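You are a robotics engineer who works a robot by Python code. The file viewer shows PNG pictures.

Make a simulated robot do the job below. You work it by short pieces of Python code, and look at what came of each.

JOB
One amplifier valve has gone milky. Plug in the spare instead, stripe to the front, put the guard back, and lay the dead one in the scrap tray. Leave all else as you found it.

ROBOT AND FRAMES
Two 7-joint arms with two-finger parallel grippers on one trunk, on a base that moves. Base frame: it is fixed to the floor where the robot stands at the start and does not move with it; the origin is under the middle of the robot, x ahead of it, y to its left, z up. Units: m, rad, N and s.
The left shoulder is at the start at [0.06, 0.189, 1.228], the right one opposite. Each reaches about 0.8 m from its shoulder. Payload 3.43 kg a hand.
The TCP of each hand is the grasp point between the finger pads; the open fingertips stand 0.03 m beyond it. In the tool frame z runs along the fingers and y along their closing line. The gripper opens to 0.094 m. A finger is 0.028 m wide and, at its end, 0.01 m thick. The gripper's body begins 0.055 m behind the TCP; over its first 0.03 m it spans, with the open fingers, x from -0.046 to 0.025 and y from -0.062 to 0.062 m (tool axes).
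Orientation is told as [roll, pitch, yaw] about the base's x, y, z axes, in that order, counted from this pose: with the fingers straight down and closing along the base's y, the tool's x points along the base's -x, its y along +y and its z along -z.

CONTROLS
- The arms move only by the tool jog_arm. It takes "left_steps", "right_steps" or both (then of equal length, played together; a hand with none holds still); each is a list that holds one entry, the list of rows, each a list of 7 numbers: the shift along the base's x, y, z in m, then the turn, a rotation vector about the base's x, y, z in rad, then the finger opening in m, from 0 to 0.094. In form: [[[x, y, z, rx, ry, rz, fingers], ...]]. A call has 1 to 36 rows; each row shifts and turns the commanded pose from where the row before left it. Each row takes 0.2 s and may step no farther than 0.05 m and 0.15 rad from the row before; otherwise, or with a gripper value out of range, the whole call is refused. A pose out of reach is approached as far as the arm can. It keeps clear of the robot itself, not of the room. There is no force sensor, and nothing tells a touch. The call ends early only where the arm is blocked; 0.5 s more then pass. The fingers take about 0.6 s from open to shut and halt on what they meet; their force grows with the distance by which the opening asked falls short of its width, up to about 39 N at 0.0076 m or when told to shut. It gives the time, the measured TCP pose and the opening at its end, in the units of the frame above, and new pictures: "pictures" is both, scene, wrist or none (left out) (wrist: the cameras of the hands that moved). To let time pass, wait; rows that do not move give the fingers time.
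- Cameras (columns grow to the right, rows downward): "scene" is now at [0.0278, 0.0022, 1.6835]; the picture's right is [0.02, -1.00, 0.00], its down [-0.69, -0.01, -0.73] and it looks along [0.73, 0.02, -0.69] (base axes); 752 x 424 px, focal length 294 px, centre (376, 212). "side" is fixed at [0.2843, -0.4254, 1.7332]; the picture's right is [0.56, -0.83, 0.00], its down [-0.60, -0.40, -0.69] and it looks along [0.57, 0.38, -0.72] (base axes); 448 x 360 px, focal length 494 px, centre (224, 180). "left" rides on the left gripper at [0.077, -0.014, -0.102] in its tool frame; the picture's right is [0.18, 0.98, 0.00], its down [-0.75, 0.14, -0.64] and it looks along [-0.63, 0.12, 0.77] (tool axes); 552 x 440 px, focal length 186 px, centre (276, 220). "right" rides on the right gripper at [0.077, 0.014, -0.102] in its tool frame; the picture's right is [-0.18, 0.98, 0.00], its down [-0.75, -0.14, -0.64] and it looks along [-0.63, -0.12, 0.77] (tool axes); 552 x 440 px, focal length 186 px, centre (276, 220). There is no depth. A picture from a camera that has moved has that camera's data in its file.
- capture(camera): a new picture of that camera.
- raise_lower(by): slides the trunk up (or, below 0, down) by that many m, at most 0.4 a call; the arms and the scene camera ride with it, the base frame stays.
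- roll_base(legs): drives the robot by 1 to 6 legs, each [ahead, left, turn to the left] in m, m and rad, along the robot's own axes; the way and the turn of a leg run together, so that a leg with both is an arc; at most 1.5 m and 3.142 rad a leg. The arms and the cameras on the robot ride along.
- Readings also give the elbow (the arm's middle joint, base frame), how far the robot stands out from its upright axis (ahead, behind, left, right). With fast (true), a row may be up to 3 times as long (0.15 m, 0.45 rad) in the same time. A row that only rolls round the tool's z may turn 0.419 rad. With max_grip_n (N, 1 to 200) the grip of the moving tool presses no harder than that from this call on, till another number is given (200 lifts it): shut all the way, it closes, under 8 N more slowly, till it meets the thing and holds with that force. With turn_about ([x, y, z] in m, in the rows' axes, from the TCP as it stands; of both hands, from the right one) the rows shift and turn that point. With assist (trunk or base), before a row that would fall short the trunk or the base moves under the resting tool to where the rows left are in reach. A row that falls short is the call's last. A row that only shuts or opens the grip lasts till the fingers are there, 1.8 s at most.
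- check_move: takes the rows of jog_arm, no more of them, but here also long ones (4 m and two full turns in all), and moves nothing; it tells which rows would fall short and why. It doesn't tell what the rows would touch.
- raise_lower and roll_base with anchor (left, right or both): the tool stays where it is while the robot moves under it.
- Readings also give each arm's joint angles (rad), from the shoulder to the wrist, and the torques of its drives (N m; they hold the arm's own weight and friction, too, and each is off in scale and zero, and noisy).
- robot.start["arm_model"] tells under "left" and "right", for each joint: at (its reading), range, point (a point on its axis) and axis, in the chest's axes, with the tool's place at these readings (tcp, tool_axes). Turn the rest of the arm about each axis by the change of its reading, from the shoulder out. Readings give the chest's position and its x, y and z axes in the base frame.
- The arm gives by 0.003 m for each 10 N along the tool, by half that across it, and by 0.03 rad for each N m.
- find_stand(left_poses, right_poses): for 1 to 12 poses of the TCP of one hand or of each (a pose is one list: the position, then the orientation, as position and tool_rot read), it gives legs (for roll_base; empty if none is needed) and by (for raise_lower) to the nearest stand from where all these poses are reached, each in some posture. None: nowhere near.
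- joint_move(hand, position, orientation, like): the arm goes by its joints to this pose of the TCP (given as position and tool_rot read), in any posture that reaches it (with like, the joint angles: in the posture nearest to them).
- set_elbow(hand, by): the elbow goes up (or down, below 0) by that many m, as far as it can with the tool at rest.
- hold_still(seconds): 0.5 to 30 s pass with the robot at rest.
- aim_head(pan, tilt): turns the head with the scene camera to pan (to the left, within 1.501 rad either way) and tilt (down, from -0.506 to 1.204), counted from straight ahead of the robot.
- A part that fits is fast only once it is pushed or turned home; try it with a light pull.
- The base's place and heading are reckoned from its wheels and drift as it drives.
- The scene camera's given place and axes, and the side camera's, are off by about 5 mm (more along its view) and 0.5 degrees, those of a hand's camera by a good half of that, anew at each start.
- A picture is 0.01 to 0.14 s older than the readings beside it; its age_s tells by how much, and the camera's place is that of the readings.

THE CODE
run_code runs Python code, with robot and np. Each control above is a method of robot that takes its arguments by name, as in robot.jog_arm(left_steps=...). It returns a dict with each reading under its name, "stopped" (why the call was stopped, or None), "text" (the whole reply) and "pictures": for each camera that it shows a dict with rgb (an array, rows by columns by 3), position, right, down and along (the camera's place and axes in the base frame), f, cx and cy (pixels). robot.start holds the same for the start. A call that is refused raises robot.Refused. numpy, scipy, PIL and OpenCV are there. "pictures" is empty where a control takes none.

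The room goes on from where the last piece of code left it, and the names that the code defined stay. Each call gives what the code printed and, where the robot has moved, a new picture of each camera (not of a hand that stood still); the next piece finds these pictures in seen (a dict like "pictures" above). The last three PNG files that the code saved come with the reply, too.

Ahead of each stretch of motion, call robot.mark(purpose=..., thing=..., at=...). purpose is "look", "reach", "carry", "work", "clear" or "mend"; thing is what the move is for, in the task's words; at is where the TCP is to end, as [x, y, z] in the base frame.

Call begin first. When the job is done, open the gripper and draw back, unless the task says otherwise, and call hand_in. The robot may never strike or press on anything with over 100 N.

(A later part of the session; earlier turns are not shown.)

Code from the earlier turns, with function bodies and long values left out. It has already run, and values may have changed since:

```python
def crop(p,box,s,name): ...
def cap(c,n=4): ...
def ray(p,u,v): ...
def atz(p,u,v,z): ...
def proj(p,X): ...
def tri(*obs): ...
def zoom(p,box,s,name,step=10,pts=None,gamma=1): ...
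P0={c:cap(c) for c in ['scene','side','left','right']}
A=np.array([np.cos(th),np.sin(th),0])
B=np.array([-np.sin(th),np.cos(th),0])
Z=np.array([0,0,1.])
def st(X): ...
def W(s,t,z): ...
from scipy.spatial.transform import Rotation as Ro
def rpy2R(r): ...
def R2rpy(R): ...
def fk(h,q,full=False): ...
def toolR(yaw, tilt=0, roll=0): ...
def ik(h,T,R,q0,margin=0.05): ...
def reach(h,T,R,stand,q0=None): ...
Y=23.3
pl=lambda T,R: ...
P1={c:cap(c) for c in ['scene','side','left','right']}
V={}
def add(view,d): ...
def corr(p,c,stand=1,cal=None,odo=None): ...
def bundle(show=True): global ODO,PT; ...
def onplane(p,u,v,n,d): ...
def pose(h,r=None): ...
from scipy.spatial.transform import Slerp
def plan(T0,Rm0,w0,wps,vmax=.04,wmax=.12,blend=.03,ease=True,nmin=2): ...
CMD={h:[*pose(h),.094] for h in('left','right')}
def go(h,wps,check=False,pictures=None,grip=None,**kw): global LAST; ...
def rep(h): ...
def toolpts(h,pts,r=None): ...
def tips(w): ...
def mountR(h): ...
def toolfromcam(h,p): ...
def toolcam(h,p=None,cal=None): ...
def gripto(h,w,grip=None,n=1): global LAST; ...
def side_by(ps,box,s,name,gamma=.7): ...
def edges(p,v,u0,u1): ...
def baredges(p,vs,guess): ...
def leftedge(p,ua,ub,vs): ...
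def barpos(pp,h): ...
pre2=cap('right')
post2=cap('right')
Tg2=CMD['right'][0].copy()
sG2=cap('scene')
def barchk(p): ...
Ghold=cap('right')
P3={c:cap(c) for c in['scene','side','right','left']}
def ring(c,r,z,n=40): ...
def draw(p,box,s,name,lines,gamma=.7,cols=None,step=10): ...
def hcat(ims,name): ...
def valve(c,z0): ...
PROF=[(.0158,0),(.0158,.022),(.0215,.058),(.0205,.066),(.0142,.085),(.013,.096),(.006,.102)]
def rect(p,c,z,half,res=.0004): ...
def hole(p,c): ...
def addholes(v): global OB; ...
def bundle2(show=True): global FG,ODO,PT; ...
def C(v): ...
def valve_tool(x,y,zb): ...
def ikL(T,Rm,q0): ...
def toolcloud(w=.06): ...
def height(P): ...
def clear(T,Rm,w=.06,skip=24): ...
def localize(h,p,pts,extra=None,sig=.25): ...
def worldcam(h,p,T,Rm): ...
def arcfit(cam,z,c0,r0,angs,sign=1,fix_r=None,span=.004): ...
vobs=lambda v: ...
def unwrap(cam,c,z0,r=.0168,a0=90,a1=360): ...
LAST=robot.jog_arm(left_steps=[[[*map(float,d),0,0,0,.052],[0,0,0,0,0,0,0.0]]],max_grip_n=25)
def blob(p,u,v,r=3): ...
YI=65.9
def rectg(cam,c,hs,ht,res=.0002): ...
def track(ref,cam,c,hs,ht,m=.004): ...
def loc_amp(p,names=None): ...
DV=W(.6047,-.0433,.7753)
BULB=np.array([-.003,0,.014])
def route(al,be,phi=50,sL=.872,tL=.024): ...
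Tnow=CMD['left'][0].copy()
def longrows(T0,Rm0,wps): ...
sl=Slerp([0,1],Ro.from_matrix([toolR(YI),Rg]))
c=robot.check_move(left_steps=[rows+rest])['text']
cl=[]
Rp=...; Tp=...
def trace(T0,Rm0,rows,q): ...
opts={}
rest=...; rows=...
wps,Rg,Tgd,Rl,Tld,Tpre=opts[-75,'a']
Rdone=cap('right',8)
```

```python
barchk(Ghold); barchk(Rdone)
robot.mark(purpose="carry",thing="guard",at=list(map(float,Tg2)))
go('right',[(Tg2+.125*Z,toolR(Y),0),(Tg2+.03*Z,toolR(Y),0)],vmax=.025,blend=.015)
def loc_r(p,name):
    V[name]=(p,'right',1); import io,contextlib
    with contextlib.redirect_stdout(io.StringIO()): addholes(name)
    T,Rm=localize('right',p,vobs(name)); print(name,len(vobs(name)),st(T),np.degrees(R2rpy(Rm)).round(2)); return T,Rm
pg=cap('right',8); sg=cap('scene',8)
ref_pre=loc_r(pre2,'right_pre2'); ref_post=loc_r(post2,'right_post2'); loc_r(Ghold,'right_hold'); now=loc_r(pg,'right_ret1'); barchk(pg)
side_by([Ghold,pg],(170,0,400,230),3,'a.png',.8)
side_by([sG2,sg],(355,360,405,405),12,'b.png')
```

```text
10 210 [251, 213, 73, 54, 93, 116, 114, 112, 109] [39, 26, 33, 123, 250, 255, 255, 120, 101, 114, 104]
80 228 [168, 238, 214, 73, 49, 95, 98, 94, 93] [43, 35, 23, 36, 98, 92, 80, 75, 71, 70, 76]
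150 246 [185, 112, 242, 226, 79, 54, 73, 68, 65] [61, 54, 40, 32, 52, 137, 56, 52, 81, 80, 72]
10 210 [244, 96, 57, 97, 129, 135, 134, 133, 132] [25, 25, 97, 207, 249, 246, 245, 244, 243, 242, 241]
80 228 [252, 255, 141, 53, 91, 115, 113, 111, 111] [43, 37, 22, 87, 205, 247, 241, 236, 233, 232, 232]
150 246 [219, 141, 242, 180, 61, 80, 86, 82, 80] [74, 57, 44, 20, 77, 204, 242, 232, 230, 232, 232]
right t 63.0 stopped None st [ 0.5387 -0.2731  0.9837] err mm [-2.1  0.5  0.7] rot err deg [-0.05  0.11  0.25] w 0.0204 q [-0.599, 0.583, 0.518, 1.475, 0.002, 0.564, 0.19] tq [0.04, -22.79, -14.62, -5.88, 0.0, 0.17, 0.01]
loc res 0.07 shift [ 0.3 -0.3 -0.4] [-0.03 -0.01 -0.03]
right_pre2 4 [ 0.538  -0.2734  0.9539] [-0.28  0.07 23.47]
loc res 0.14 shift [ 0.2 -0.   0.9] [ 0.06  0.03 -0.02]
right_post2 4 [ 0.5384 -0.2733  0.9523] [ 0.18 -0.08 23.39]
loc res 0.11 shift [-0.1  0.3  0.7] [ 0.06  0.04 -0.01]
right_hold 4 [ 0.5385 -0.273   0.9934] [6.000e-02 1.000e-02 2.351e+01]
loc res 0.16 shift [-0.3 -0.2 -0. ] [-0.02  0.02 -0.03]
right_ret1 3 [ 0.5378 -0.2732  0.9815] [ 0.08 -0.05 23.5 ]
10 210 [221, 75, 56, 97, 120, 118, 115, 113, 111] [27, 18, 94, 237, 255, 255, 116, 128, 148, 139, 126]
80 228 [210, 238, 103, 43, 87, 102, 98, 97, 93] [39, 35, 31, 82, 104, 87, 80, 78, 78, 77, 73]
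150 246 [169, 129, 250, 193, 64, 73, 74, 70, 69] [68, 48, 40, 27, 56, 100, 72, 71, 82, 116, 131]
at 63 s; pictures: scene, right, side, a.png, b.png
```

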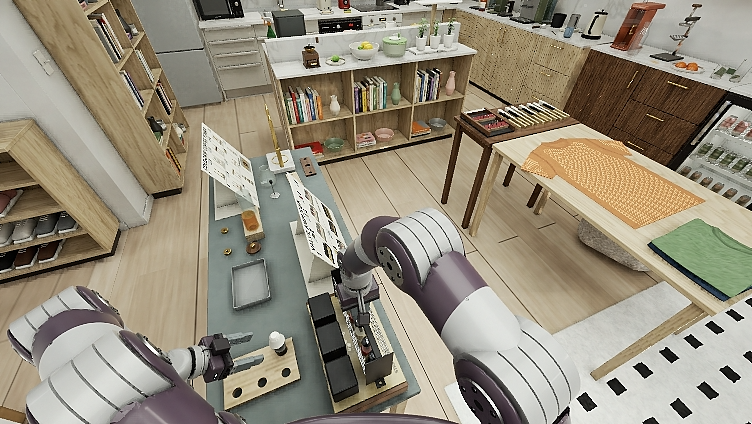

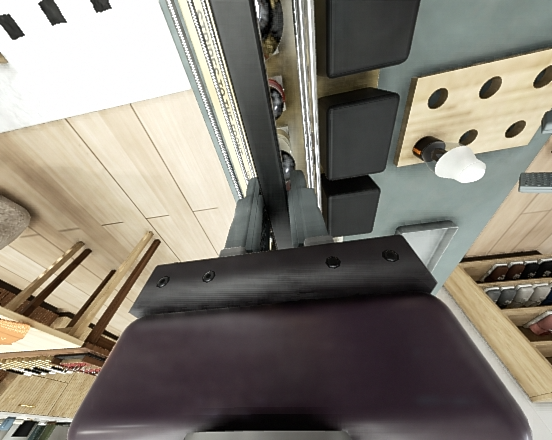

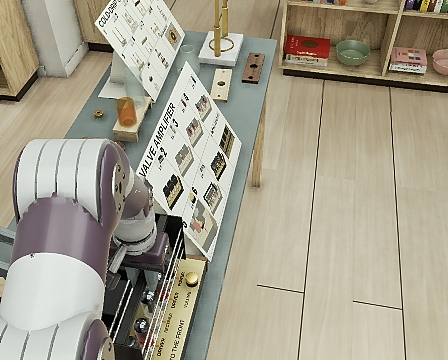

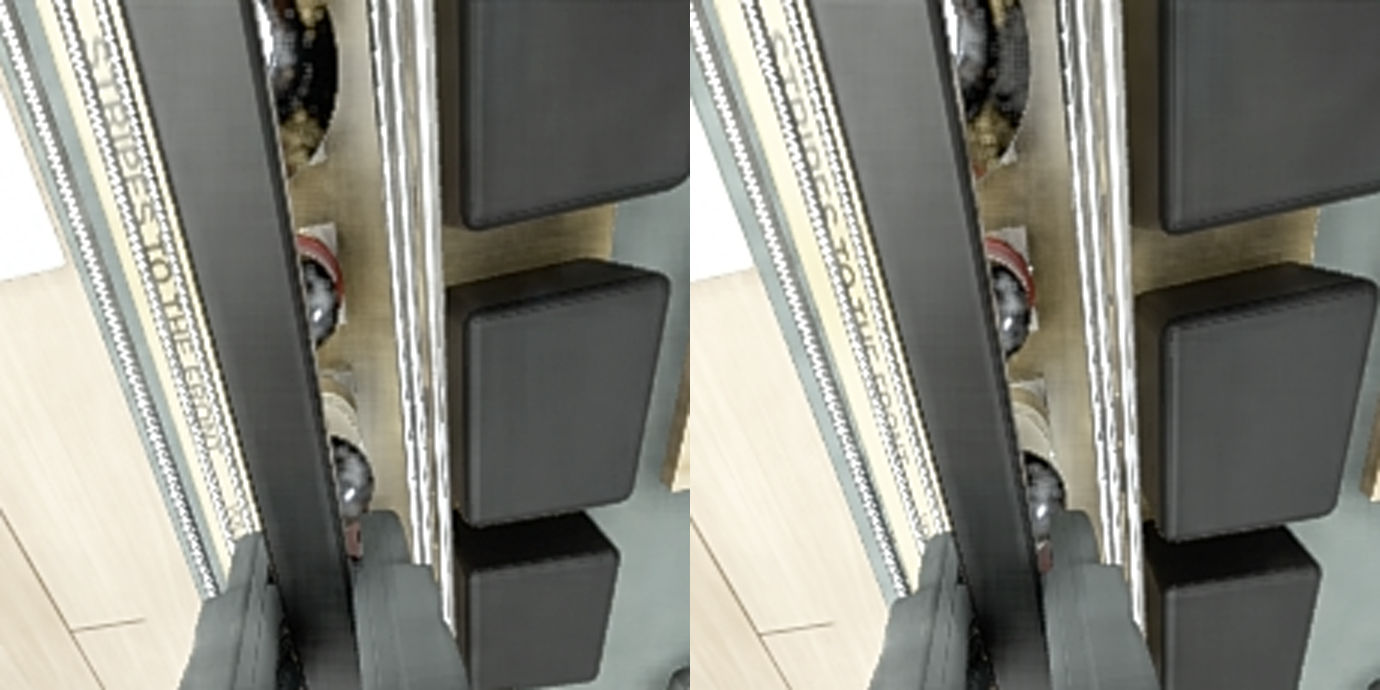

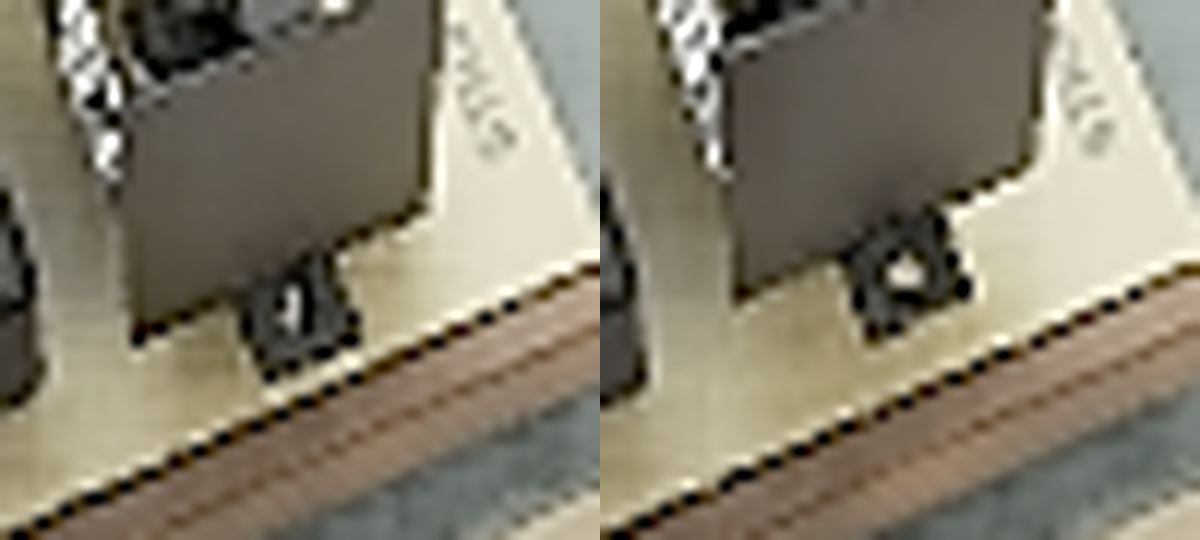

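```python
YG=Y-.25
robot.mark(purpose="work",thing="guard",at=list(map(float,Tg2)))
T0=Tg2+W(.0005,.0003,0)
go('right',[(T0+.022*Z,toolR(YG),0),(T0+.004*Z,toolR(YG),0)],vmax=.007,blend=.003)
pg=cap('right',8); sg=cap('scene',8); now=loc_r(pg,'right_ret2'); barchk(pg)
side_by([sG2,sg],(355,360,405,405),12,'b.png')
side_by([P0['side'],cap('side',8)],(150,215,215,300),9,'a.png')
```

```text
right t 64.5 stopped None st [ 0.5381 -0.2714  0.9596] err mm [-3.2  1.9  2.6] rot err deg [0.03 0.08 0.21] w 0.0204 q [-0.6, 0.642, 0.532, 1.445, 0.0, 0.522, 0.195] tq [-0.12, -22.95, -14.45, -5.72, 0.08, 0.13, -0.05]
loc res 0.09 shift [0.2 0.2 0.6] [ 0.06  0.01 -0.01]
right_ret2 3 [ 0.5386 -0.2724  0.9566] [ 0.07  0.06 23.31]
10 210 [248, 98, 42, 74, 113, 124, 119, 118, 118] [34, 23, 44, 94, 66, 58, 71, 75, 72, 67, 47]
80 228 [228, 236, 149, 57, 70, 102, 100, 96, 93] [45, 42, 29, 51, 97, 83, 76, 75, 71, 81, 83]
150 246 [132, 196, 249, 198, 65, 61, 78, 69, 66] [68, 55, 42, 31, 73, 171, 161, 160, 161, 164, 166]
at 65 s; pictures: scene, right, side, b.png, a.png
```

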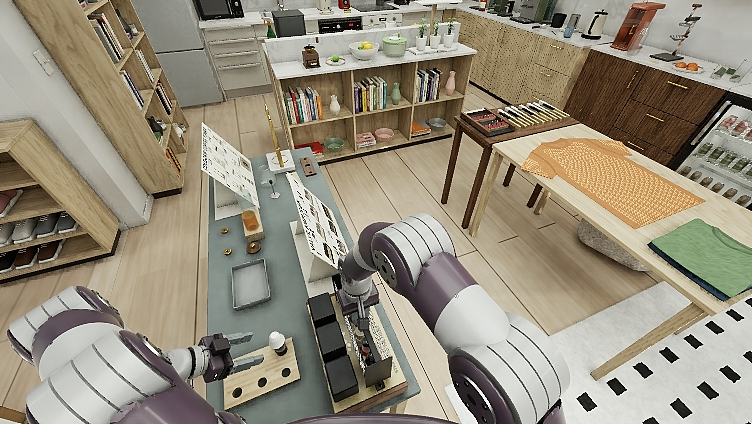

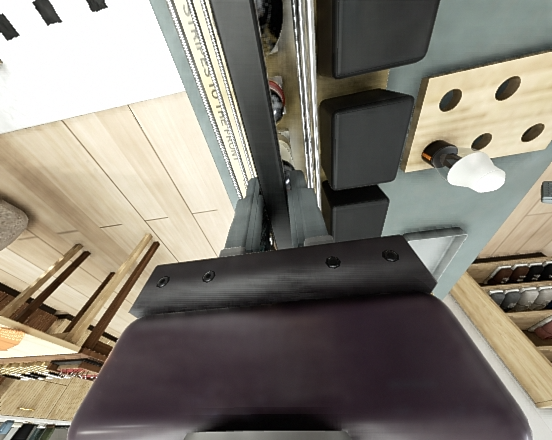

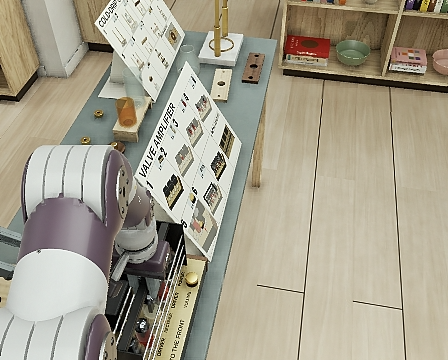

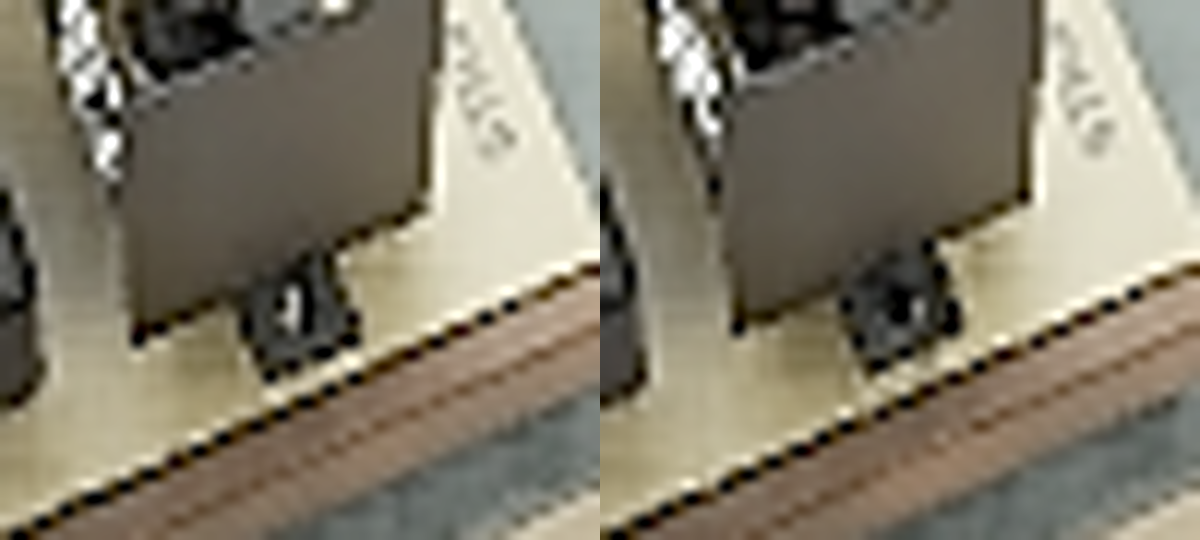

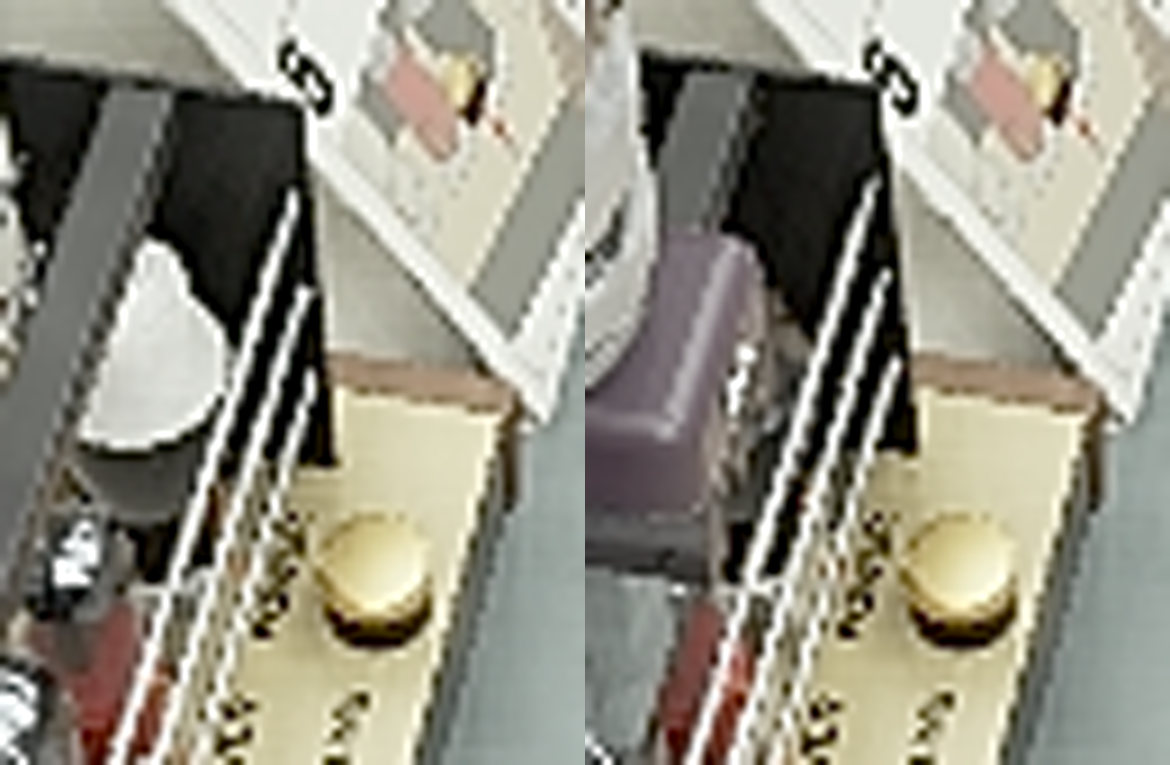

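```python
T0=Tg2+W(.0004,-.0003,0)
go('right',[(T0-.0055*Z,toolR(YG),0)],vmax=.004)
pg=cap('right',8); sg=cap('scene',8); now=loc_r(pg,'right_ret3'); barchk(pg)
side_by([sG2,sg],(355,360,405,405),12,'b.png')
side_by([P0['side'],cap('side',8)],(150,215,215,300),9,'a.png')
```

```text
right t 65.6 stopped None st [ 0.5383 -0.2721  0.9548] err mm [-2.9  1.8  7.3] rot err deg [0.24 0.17 0.21] w 0.0204 q [-0.595, 0.656, 0.534, 1.435, 0.012, 0.515, 0.183] tq [-0.71, -13.39, -8.21, -3.48, 0.01, -0.94, -0.04]
loc res 0.07 shift [0.4 0.3 0.8] [ 0.08  0.01 -0.01]
right_ret3 3 [ 0.5382 -0.2728  0.9532] [2.500e-01 1.000e-02 2.325e+01]
10 210 [134, 60, 48, 72, 109, 119, 115, 114, 113] [34, 23, 47, 99, 48, 46, 52, 51, 50, 61, 49]
80 228 [231, 240, 154, 57, 68, 104, 100, 97, 94] [43, 40, 28, 55, 106, 76, 76, 86, 86, 93, 98]
150 246 [149, 184, 250, 199, 65, 60, 76, 69, 68] [66, 54, 40, 27, 71, 174, 167, 164, 166, 171, 176]
at 66 s; pictures: scene, right, side, b.png, a.png
```

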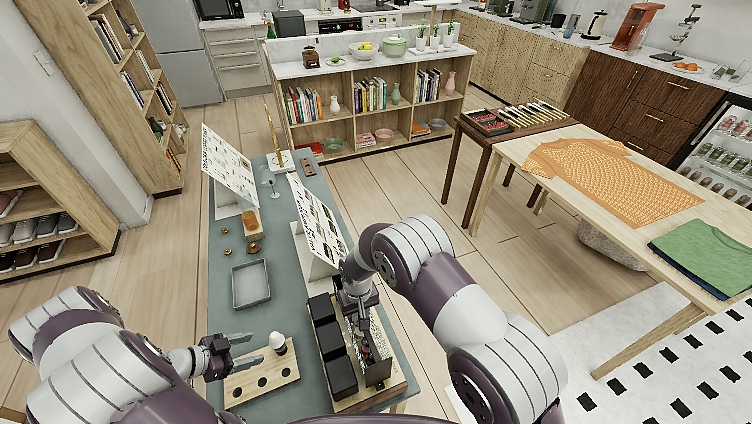

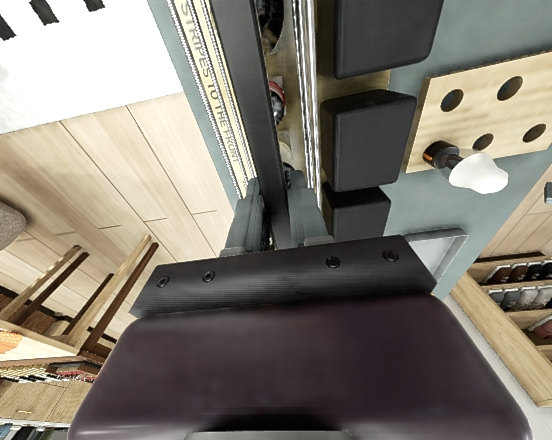

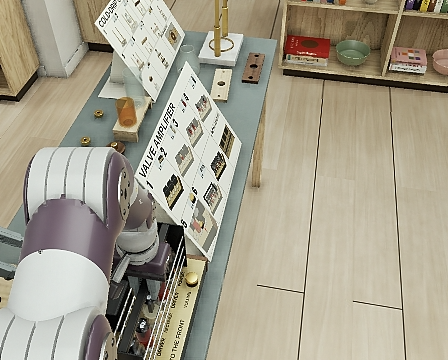

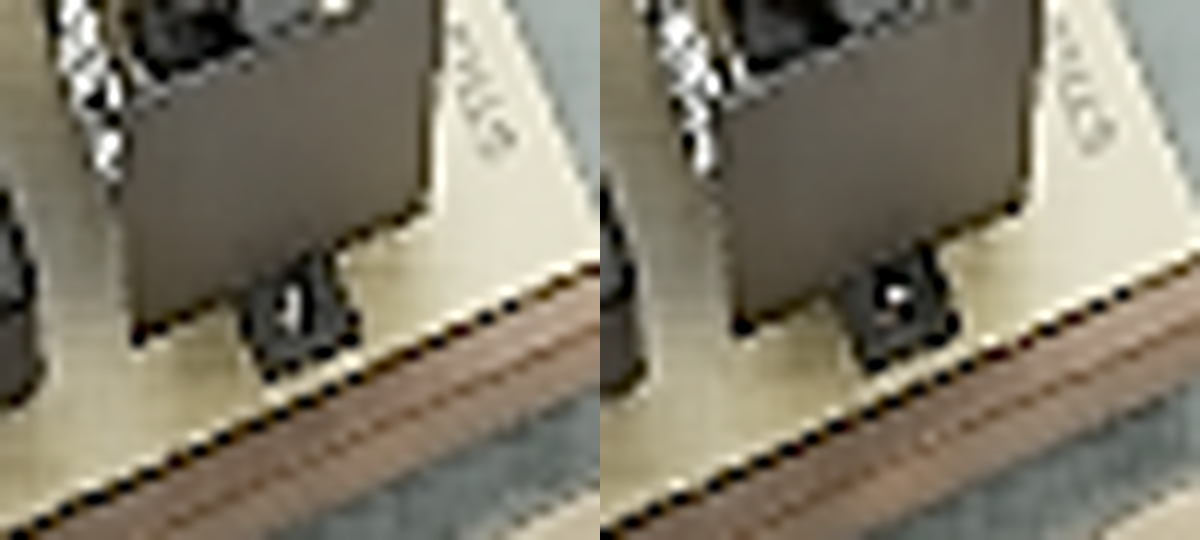

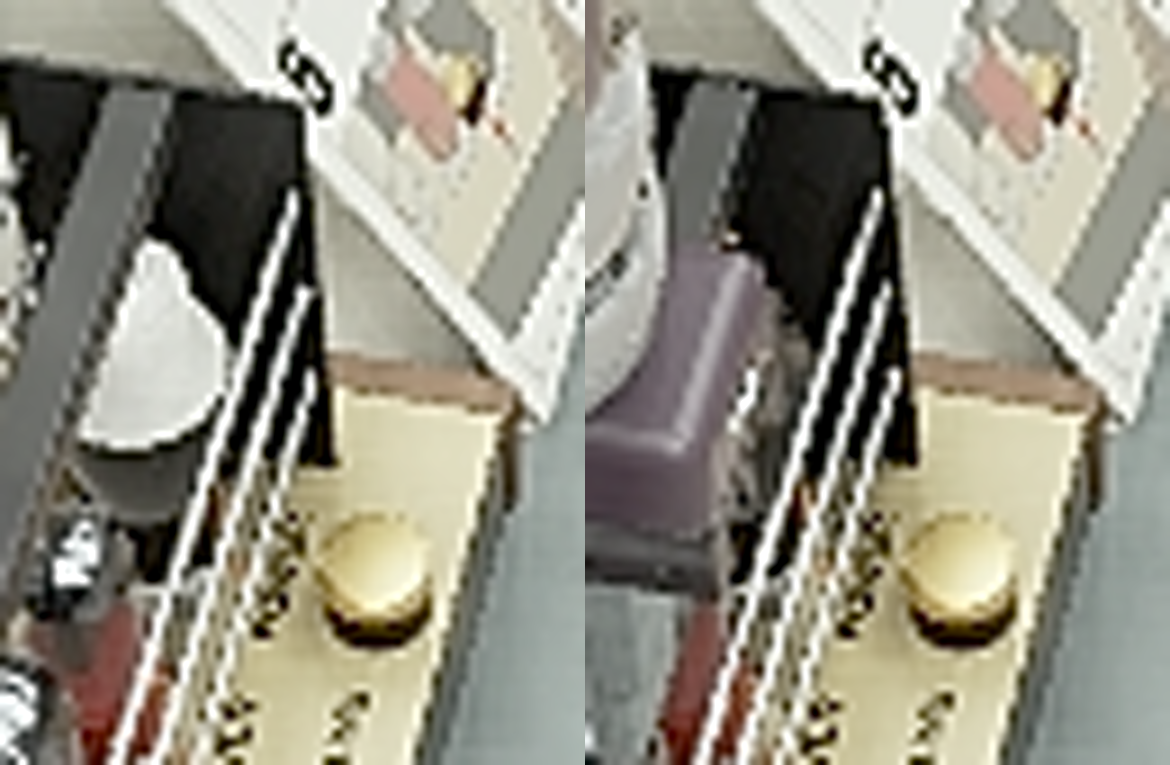

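```python
Tend=W(.47,-.52,1.06)
robot.mark(purpose="clear",thing="guard",at=list(map(float,Tend)))
T0=CMD['right'][0].copy()
LAST=robot.jog_arm(right_steps=[[[0,0,.0045,0,0,0,0.0],[0,0,0,0,0,0,.031]]]); CMD['right']=[T0+.0045*Z,toolR(YG),.031]; rep('right')
go('right',[(T0+.085*Z,toolR(YG),.031),(Tend,toolR(Y),.094)],vmax=.035,blend=.015)
PF={c:cap(c,8) for c in['scene','right','left']}
side_by([P1['scene'],PF['scene']],(325,262,410,400),7,'a.png')
zoom(PF['right'],(340,0,540,260),5,'b.png',gamma=.7)
V['leftD']=(PF['left'],'left',1); addholes('leftD')
T,Rm=localize('left',PF['left'],vobs('leftD')); wc=worldcam('left',PF['left'],T,Rm); DT,DR=T,Rm
print(st(T),'cmd',st(CMD['left'][0]),'bulb in tool',((DV+.06*Z-T)@Rm).round(4))
draw(wc,(235,85,325,210),8,'c.png',valve(DV,DV[2]),gamma=.7)
```

```text
right t 66.4 stopped None st [ 0.5382 -0.2732  0.9537] err mm [-3.   0.7  1.7] rot err deg [0.21 0.09 0.21] w 0.0311 q [-0.597, 0.653, 0.538, 1.44, 0.009, 0.511, 0.187] tq [-0.16, -20.36, -12.2, -4.41, -0.04, 0.13, 0.01]
right t 69.4 stopped None st [ 0.4689 -0.5189  1.0597] err mm [-1.1  1.1 -0.3] rot err deg [ 0.12 -0.14  0.13] w 0.0939 q [0.042, 0.309, 0.506, 1.677, 0.003, 0.646, -0.45] tq [0.08, -16.0, -12.09, -5.5, 0.0, 0.18, 0.01]
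leftD N3 [220.6  79.7] 0.0253; leftD F2 [317.6  58.3] 0.0255; loc res 0.07 shift [ 0.   0.7 -0.6] [ 0.04  0.   -0.02]
[0.5845 0.0291 0.8973] cmd [0.5856 0.0281 0.8974] bulb in tool [-0.0008  0.0006  0.0974]
at 69 s; pictures: scene, right, side, a.png, b.png, c.png
```

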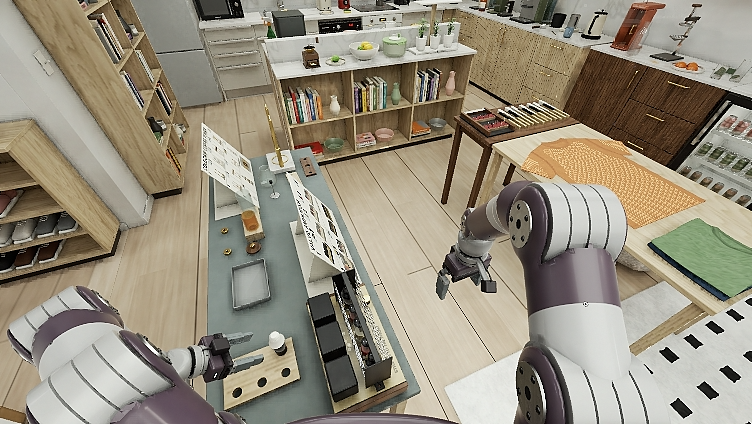

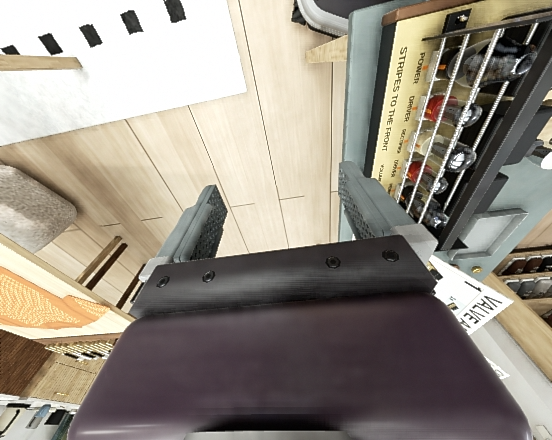

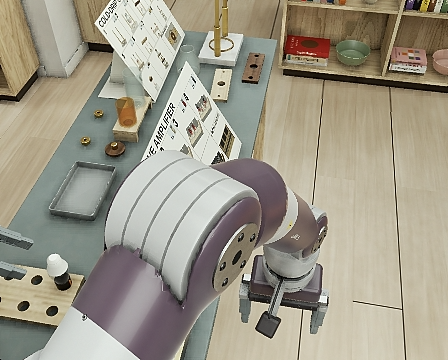

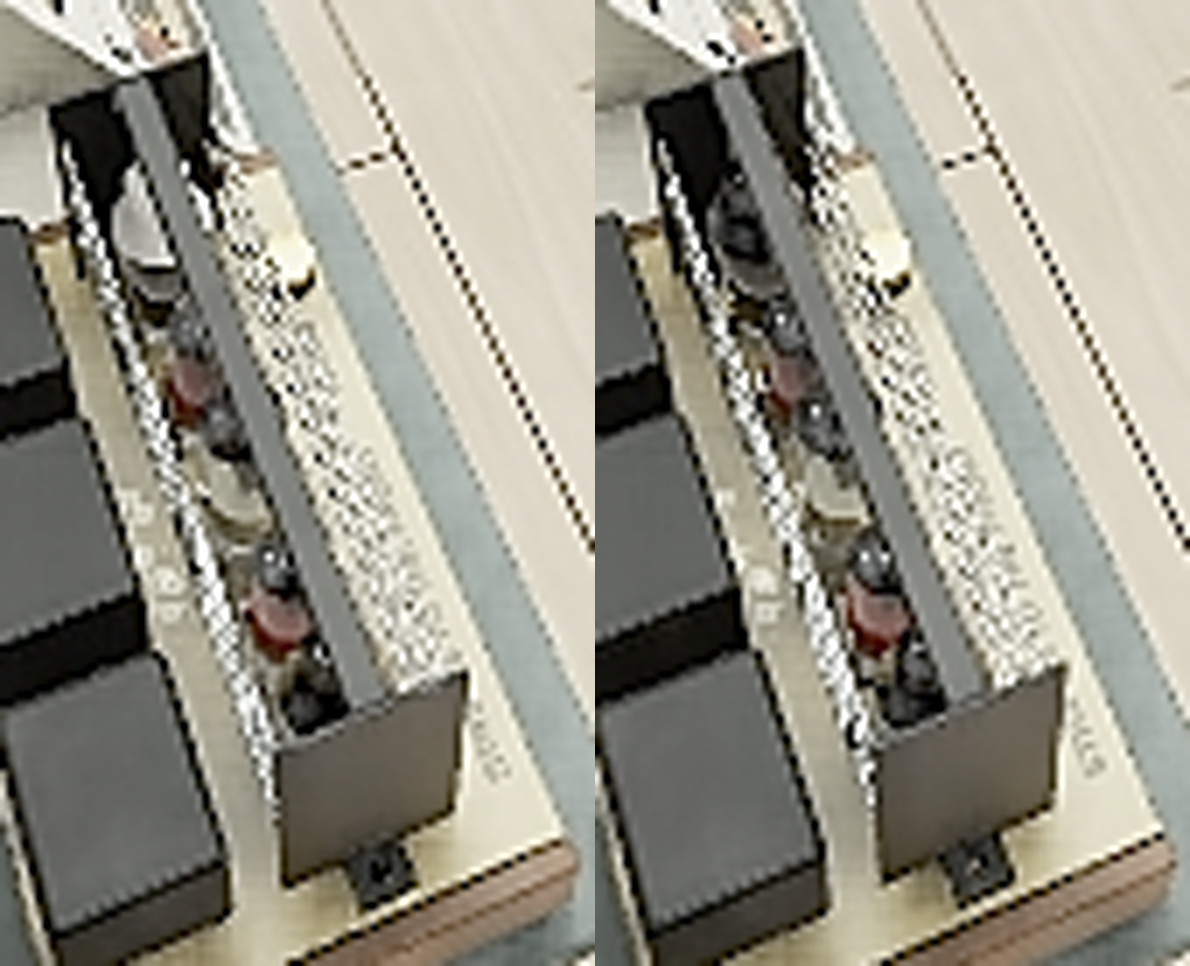

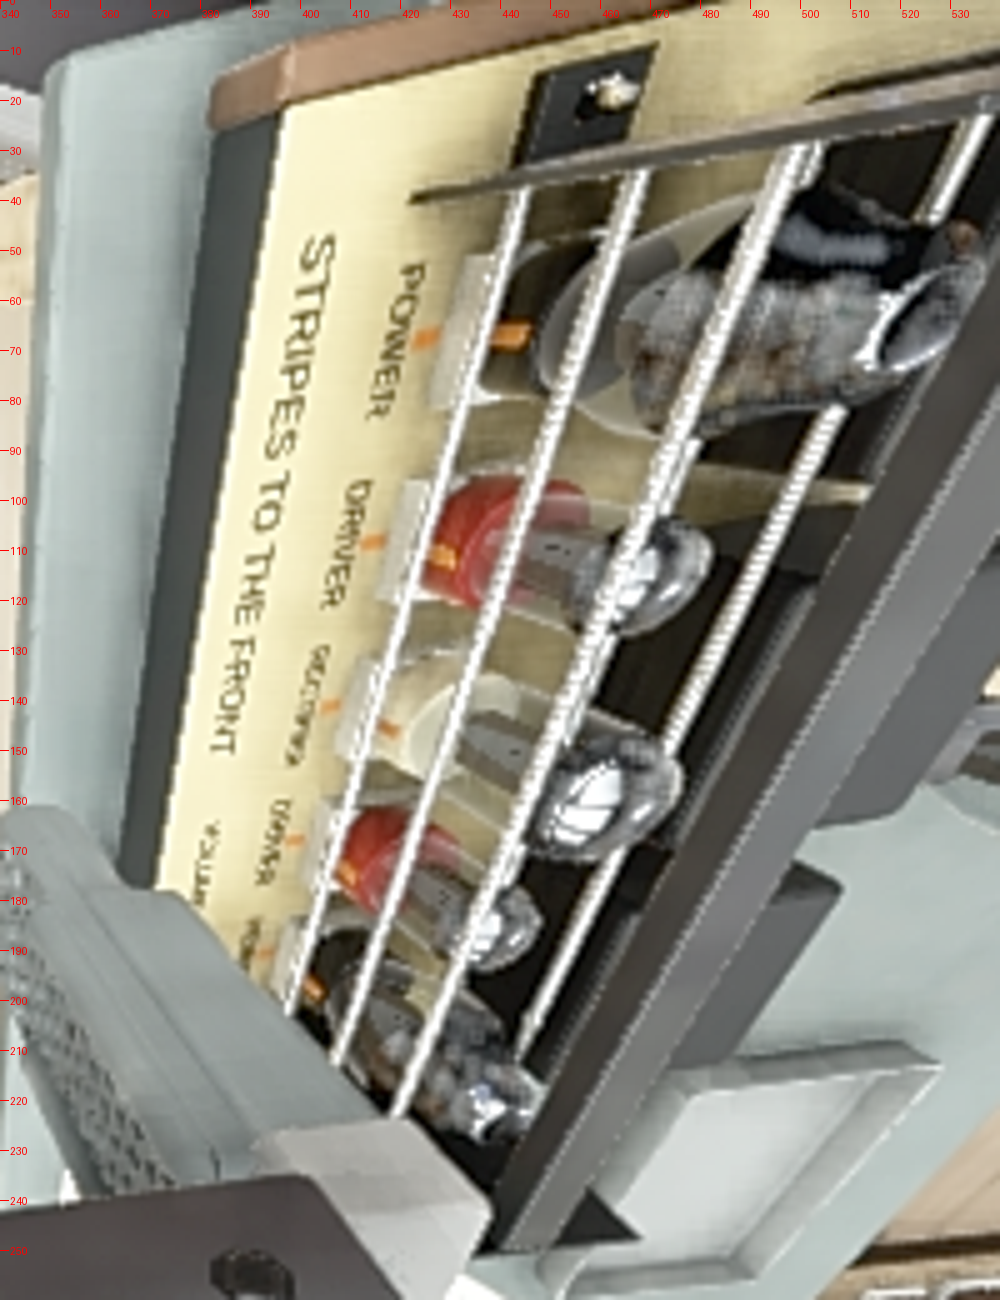

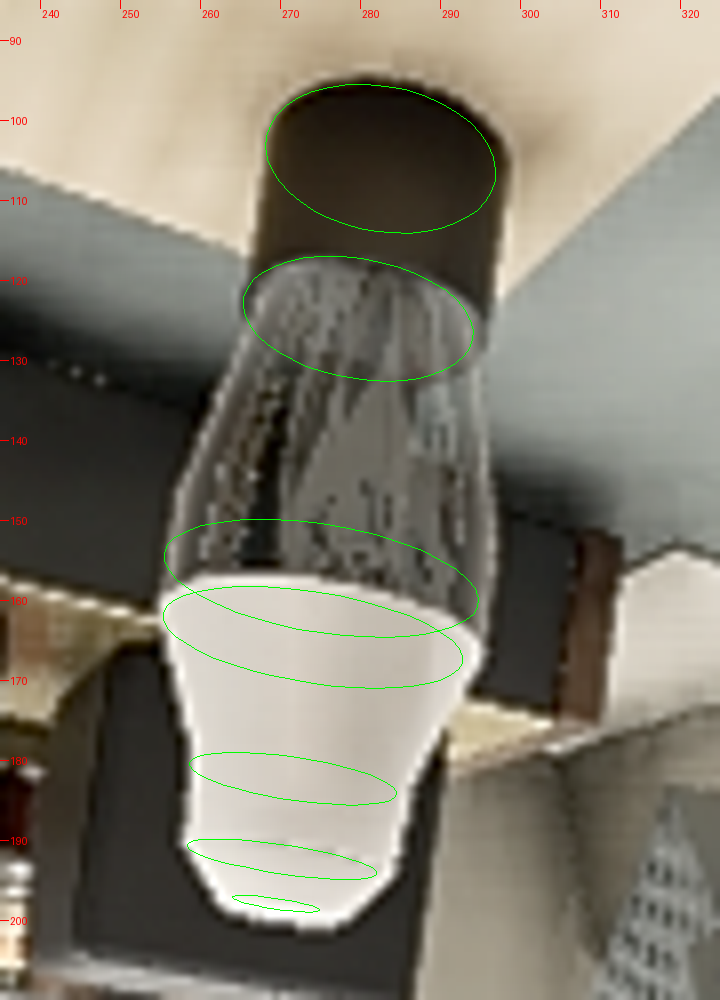

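```python
HB=.057
DV2=DV+Rg@np.array([0,.0008,0])
Tgd=DV2+HB*Z-Rg@BULB+(CMD['left'][0]-DT)
robot.mark(purpose="reach",thing="dead valve",at=list(map(float,Tgd)))
go('left',[(Tgd,Rg,.058)],vmax=.028)
p=cap('left',6); V['leftD2']=(p,'left',1); addholes('leftD2')
T,Rm=localize('left',p,vobs('leftD2')) if len(vobs('leftD2')) else toolfromcam('left',p)
print('bulb in tool',((DV2+HB*Z-T)@Rm).round(4))
draw(worldcam('left',p,T,Rm),(215,75,345,260),6,'a.png',valve(DV2,DV2[2]),gamma=.7)
```

```text
left t 70.9 stopped None st [ 0.6026 -0.0303  0.8406] err mm [-0.6  1.5  1.5] rot err deg [-0.11  0.38 -0.08] w 0.058 q [0.826, 0.956, 0.876, 1.281, -1.761, -0.876, 0.044] tq [0.11, -12.56, -6.58, 0.36, -0.04, -0.86, 0.2]
leftD2 N3 [187.8  96.4] 0.0253; loc res 0.02 shift [-0.5  0.3 -0.4] [ 0.    0.   -0.01]
bulb in tool [-0.0029 -0.0003  0.0145]
at 71 s; pictures: scene, left, side, a.png
```

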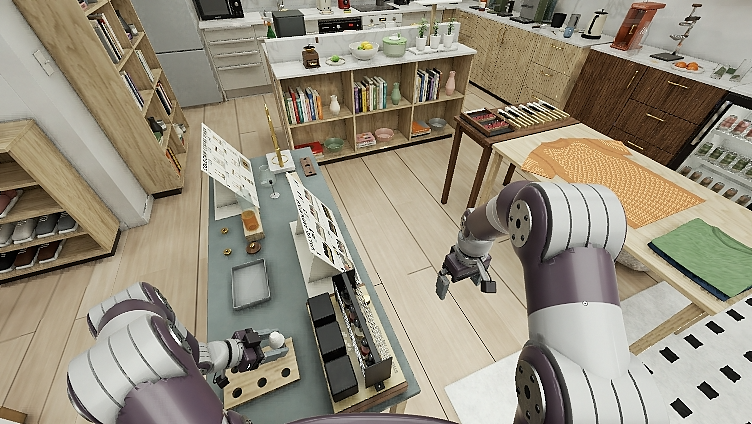

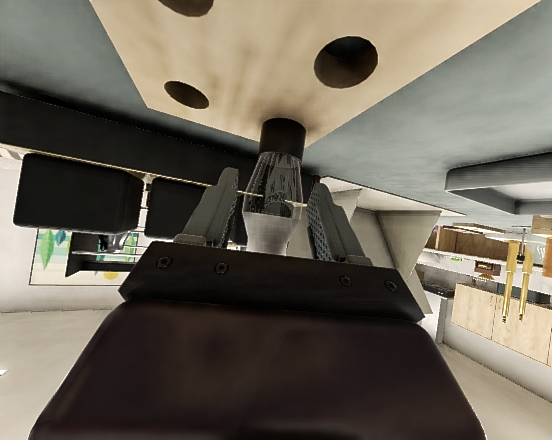

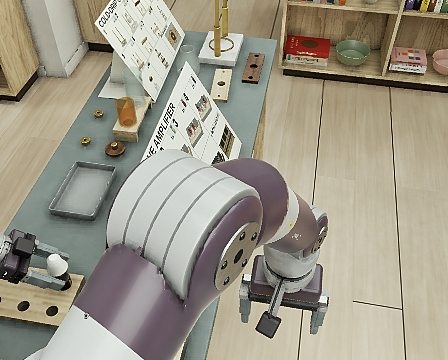

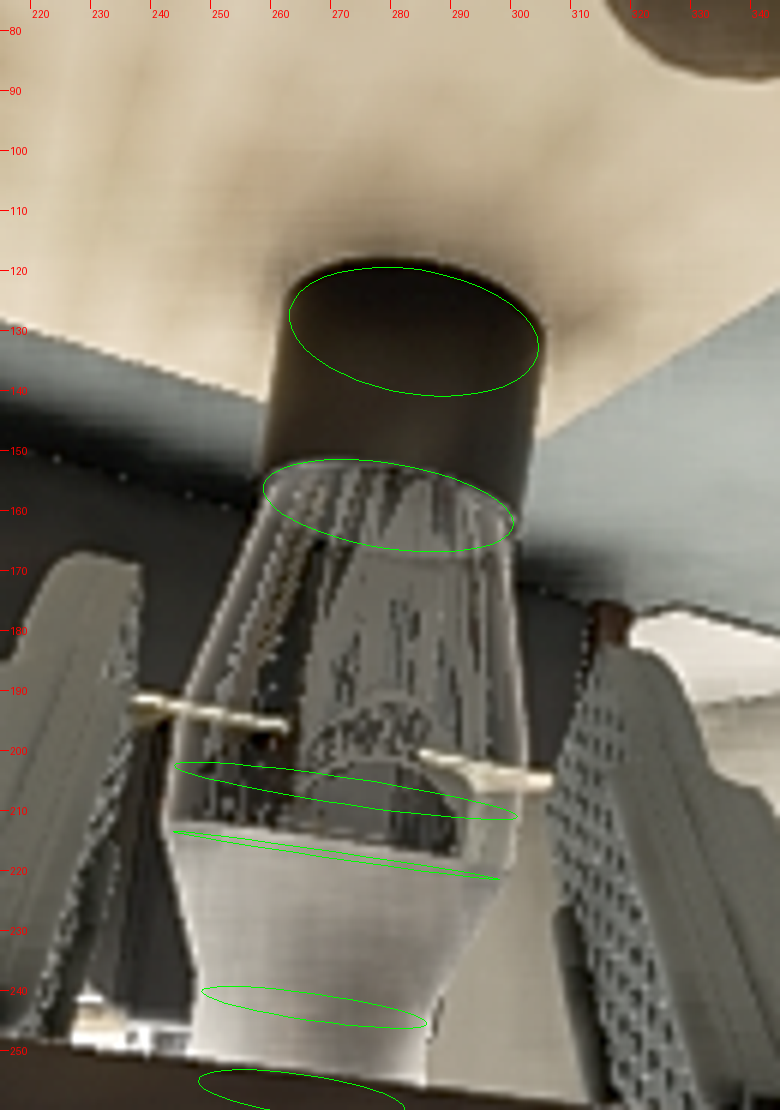

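```python
gripto('left',0.0,grip=18)
Dg=cap('left',6); DgT,DgR=T,Rm
robot.mark(purpose="carry",thing="dead valve",at=list(map(float,Tld)))
go('left',[(Tgd+.018*Z,Rg,0)],vmax=.01)
Dl=cap('left',6)
side_by([p,Dg,Dl],(230,105,325,255),5,'a.png',.7)
```

```text
left t 72.3 stopped None st [ 0.6022 -0.0305  0.8407] err mm [-1.1  1.3  1.6] rot err deg [0.07 0.34 0.04] w 0.0426 q [0.826, 0.953, 0.878, 1.283, -1.758, -0.874, 0.038] tq [0.29, -12.21, -6.91, 0.0, -0.08, -0.86, 0.1]
left t 73.7 stopped None st [ 0.603  -0.0306  0.8566] err mm [-0.3  1.2 -0.5] rot err deg [ 0.1  -0.16 -0.05] w 0.0426 q [0.826, 0.888, 0.887, 1.333, -1.756, -0.88, 0.037] tq [-0.22, -11.97, -7.21, -0.08, -0.1, -1.0, 0.21]
at 74 s; pictures: scene, left, side, a.png
```

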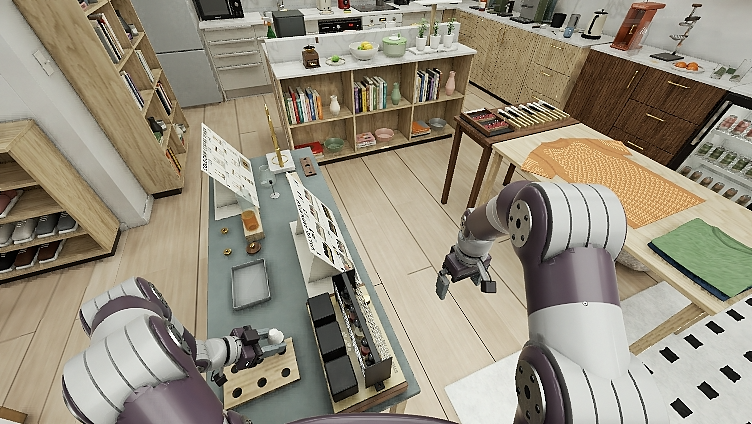

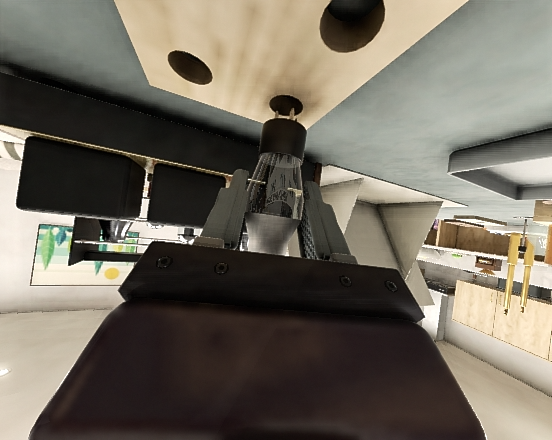

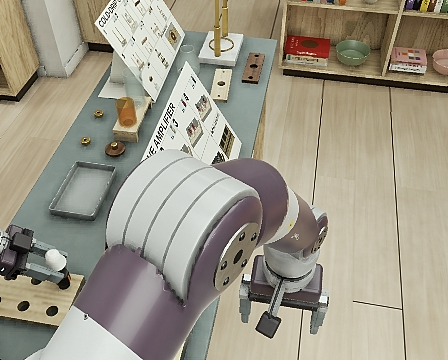

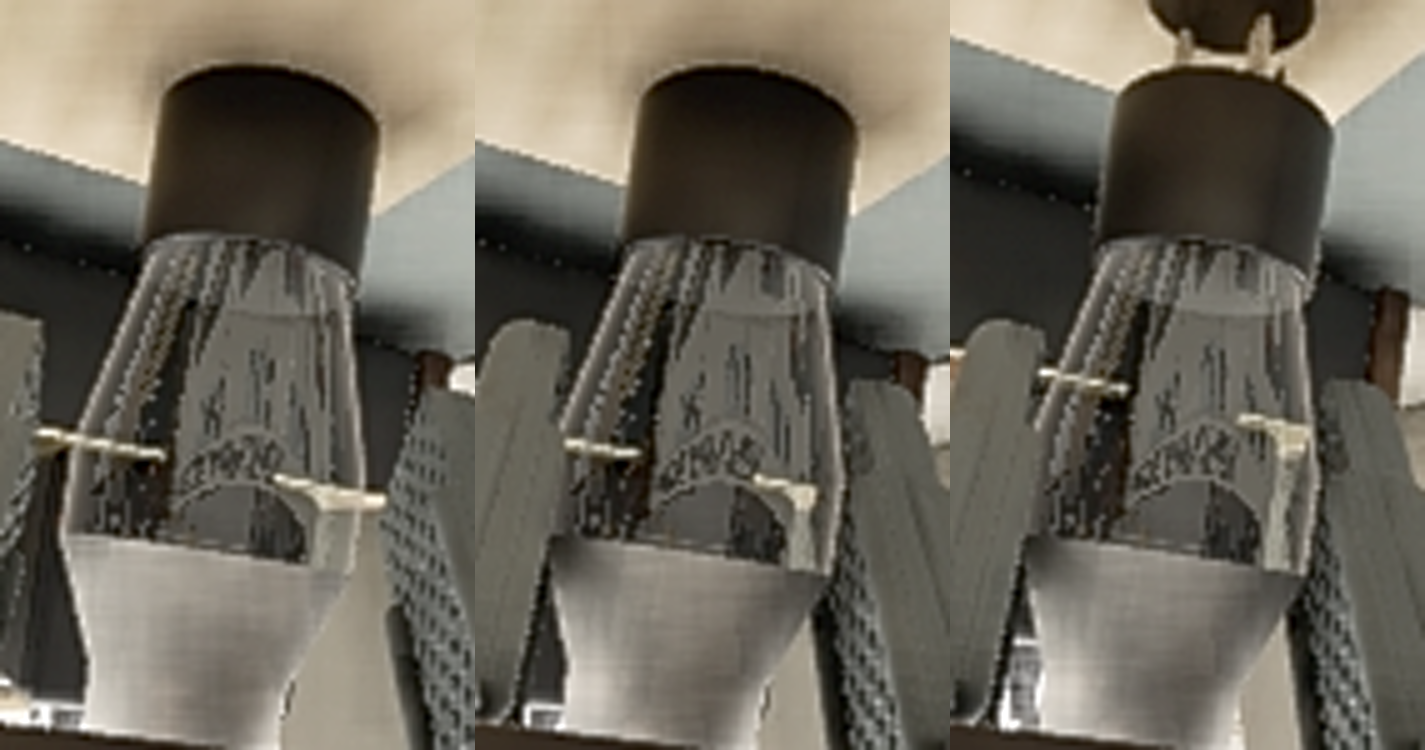

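```python
Tn=CMD['left'][0].copy()
sl=Slerp([0,1],Ro.from_matrix([Rg,Rl]))
Thov=Tld+.035*Z
wps=[(Tn+W(.005,.005,.045),Rg,0),(W(.74,.02,.905),sl(.55).as_matrix(),0),(Tld+W(-.015,0,.085),sl(.95).as_matrix(),0),(Thov,Rl,0)]
rows=plan(Tn,Rg,0,wps,vmax=.03,wmax=.125,blend=.015)
c=robot.check_move(left_steps=[rows+longrows(Thov,Rl,[(Tld-.004*Z,Rl,0),(Tld-.1*Rl[:,2]+.04*Z,Rl,.06)])])['text']; print(len(rows),c)
up=Rg.T@Z; vpts=np.array([BULB+up*(h-HB) for h in(-.012,0,.057,.102)])
Tp,Rp=Tn,Rg; cl=[]
for r_ in rows:
    Tp=Tp+r_[:3]; Rp=Ro.from_rotvec(r_[3:6]).as_matrix()@Rp; Pv=vpts@Rp.T+Tp; Pc=toolcloud(.044)@Rp.T+Tp
    cl.append((round(float(clear(Tp,Rp,.044,0)),3),round(float((Pv[:,2]-height(Pv)-[.002,.017,.022,.013]).min()),3),round(float((Pc@B).min()),2)))
print(cl); print('valve axis at lay',st(Rl@up))
tr=trace(Tn,Rg,rows,np.array(LAST['left_joint angles'])); print(tr[::3,:8].round(2))
```

```text
23 every row is in reach
[(0.066, 0.015, -0.07), (0.091, 0.04, -0.07), (0.093, 0.045, -0.06), (0.091, 0.061, -0.05), (0.089, 0.061, -0.04), (0.087, 0.063, -0.04), (0.1, 0.064, -0.04), (0.1, 0.066, -0.04), (0.1, 0.069, -0.03), (0.1, 0.071, -0.04), (0.1, 0.074, -0.04), (0.101, 0.078, -0.04), (0.102, 0.057, -0.04), (0.098, 0.078, -0.04), (0.095, 0.078, -0.05), (0.077, 0.076, -0.05), (0.068, 0.08, -0.05), (0.086, 0.081, -0.05), (0.085, 0.082, -0.04), (0.083, 0.081, -0.04), (0.065, 0.063, -0.04), (0.046, 0.044, -0.04), (0.037, 0.034, -0.04)]
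valve axis at lay [-0.9824  0.1732  0.0698]
[[ 0.83  0.86  0.88  1.36 -1.77 -0.88  0.06  0.  ]
 [ 0.79  0.75  0.83  1.38 -1.89 -0.82  0.05  0.  ]
 [ 0.72  0.75  0.78  1.3  -2.01 -0.7  -0.06  0.  ]
 [ 0.67  0.76  0.75  1.22 -2.13 -0.59 -0.2   0.  ]
 [ 0.62  0.78  0.75  1.12 -2.21 -0.46 -0.39  0.  ]
 [ 0.57  0.84  0.79  0.96 -2.24 -0.34 -0.62  0.  ]
 [ 0.53  0.91  0.88  0.71 -2.24 -0.24 -0.91  0.  ]
 [ 0.52  1.15  0.89  0.37 -2.21 -0.21 -1.14  0.  ]]
at 74 s; pictures: scene, side
```

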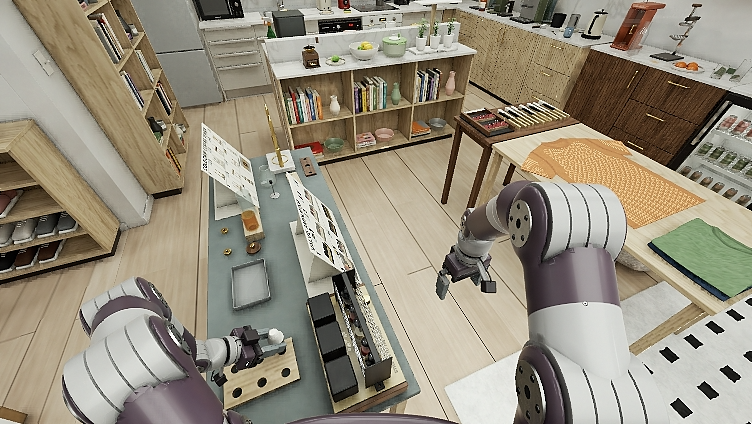

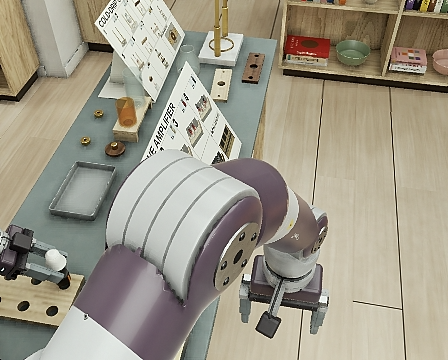

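```python
go('left',wps,vmax=.03,wmax=.125,blend=.015)
Dh=cap('left',6); sdh=corr(cap('side',6),'side'); T,Rm=toolfromcam('left',Dh); wc=worldcam('left',Dh,T,Rm); print(st(T))
rim=np.array([PT[k] for k in['tNL','tNR','tFR','tFL','tNL']])
draw(wc,(170,40,400,260),5,'a.png',[rim],gamma=.8)
def valve3(T,Rm):
    e1=np.array([0,1.,0]); e2=np.cross(up,e1); a=np.linspace(0,2*np.pi,33)
    return [(BULB+up*(h-HB)+r*(np.cos(a)[:,None]*e1+np.sin(a)[:,None]*e2))@Rm.T+T for r,h in PROF]
draw(sdh,(20,130,130,235),9,'b.png',[rim]+valve3(T,Rm)[::2],gamma=.8)
side_by([Dl,Dh],(230,95,325,255),5,'c.png',.7)
```

```text
left t 78.8 stopped None st [0.864  0.025  0.8349] err mm [-2.3  0.   1.5] rot err deg [0.1  0.16 0.18] w 0.0425 q [0.515, 1.161, 0.902, 0.36, -2.15, -0.197, -1.215] tq [-0.16, -17.35, -10.47, -3.72, 0.02, 0.45, 0.13]
[0.8642 0.0247 0.8339]
at 79 s; pictures: scene, left, side, a.png, b.png, c.png
```

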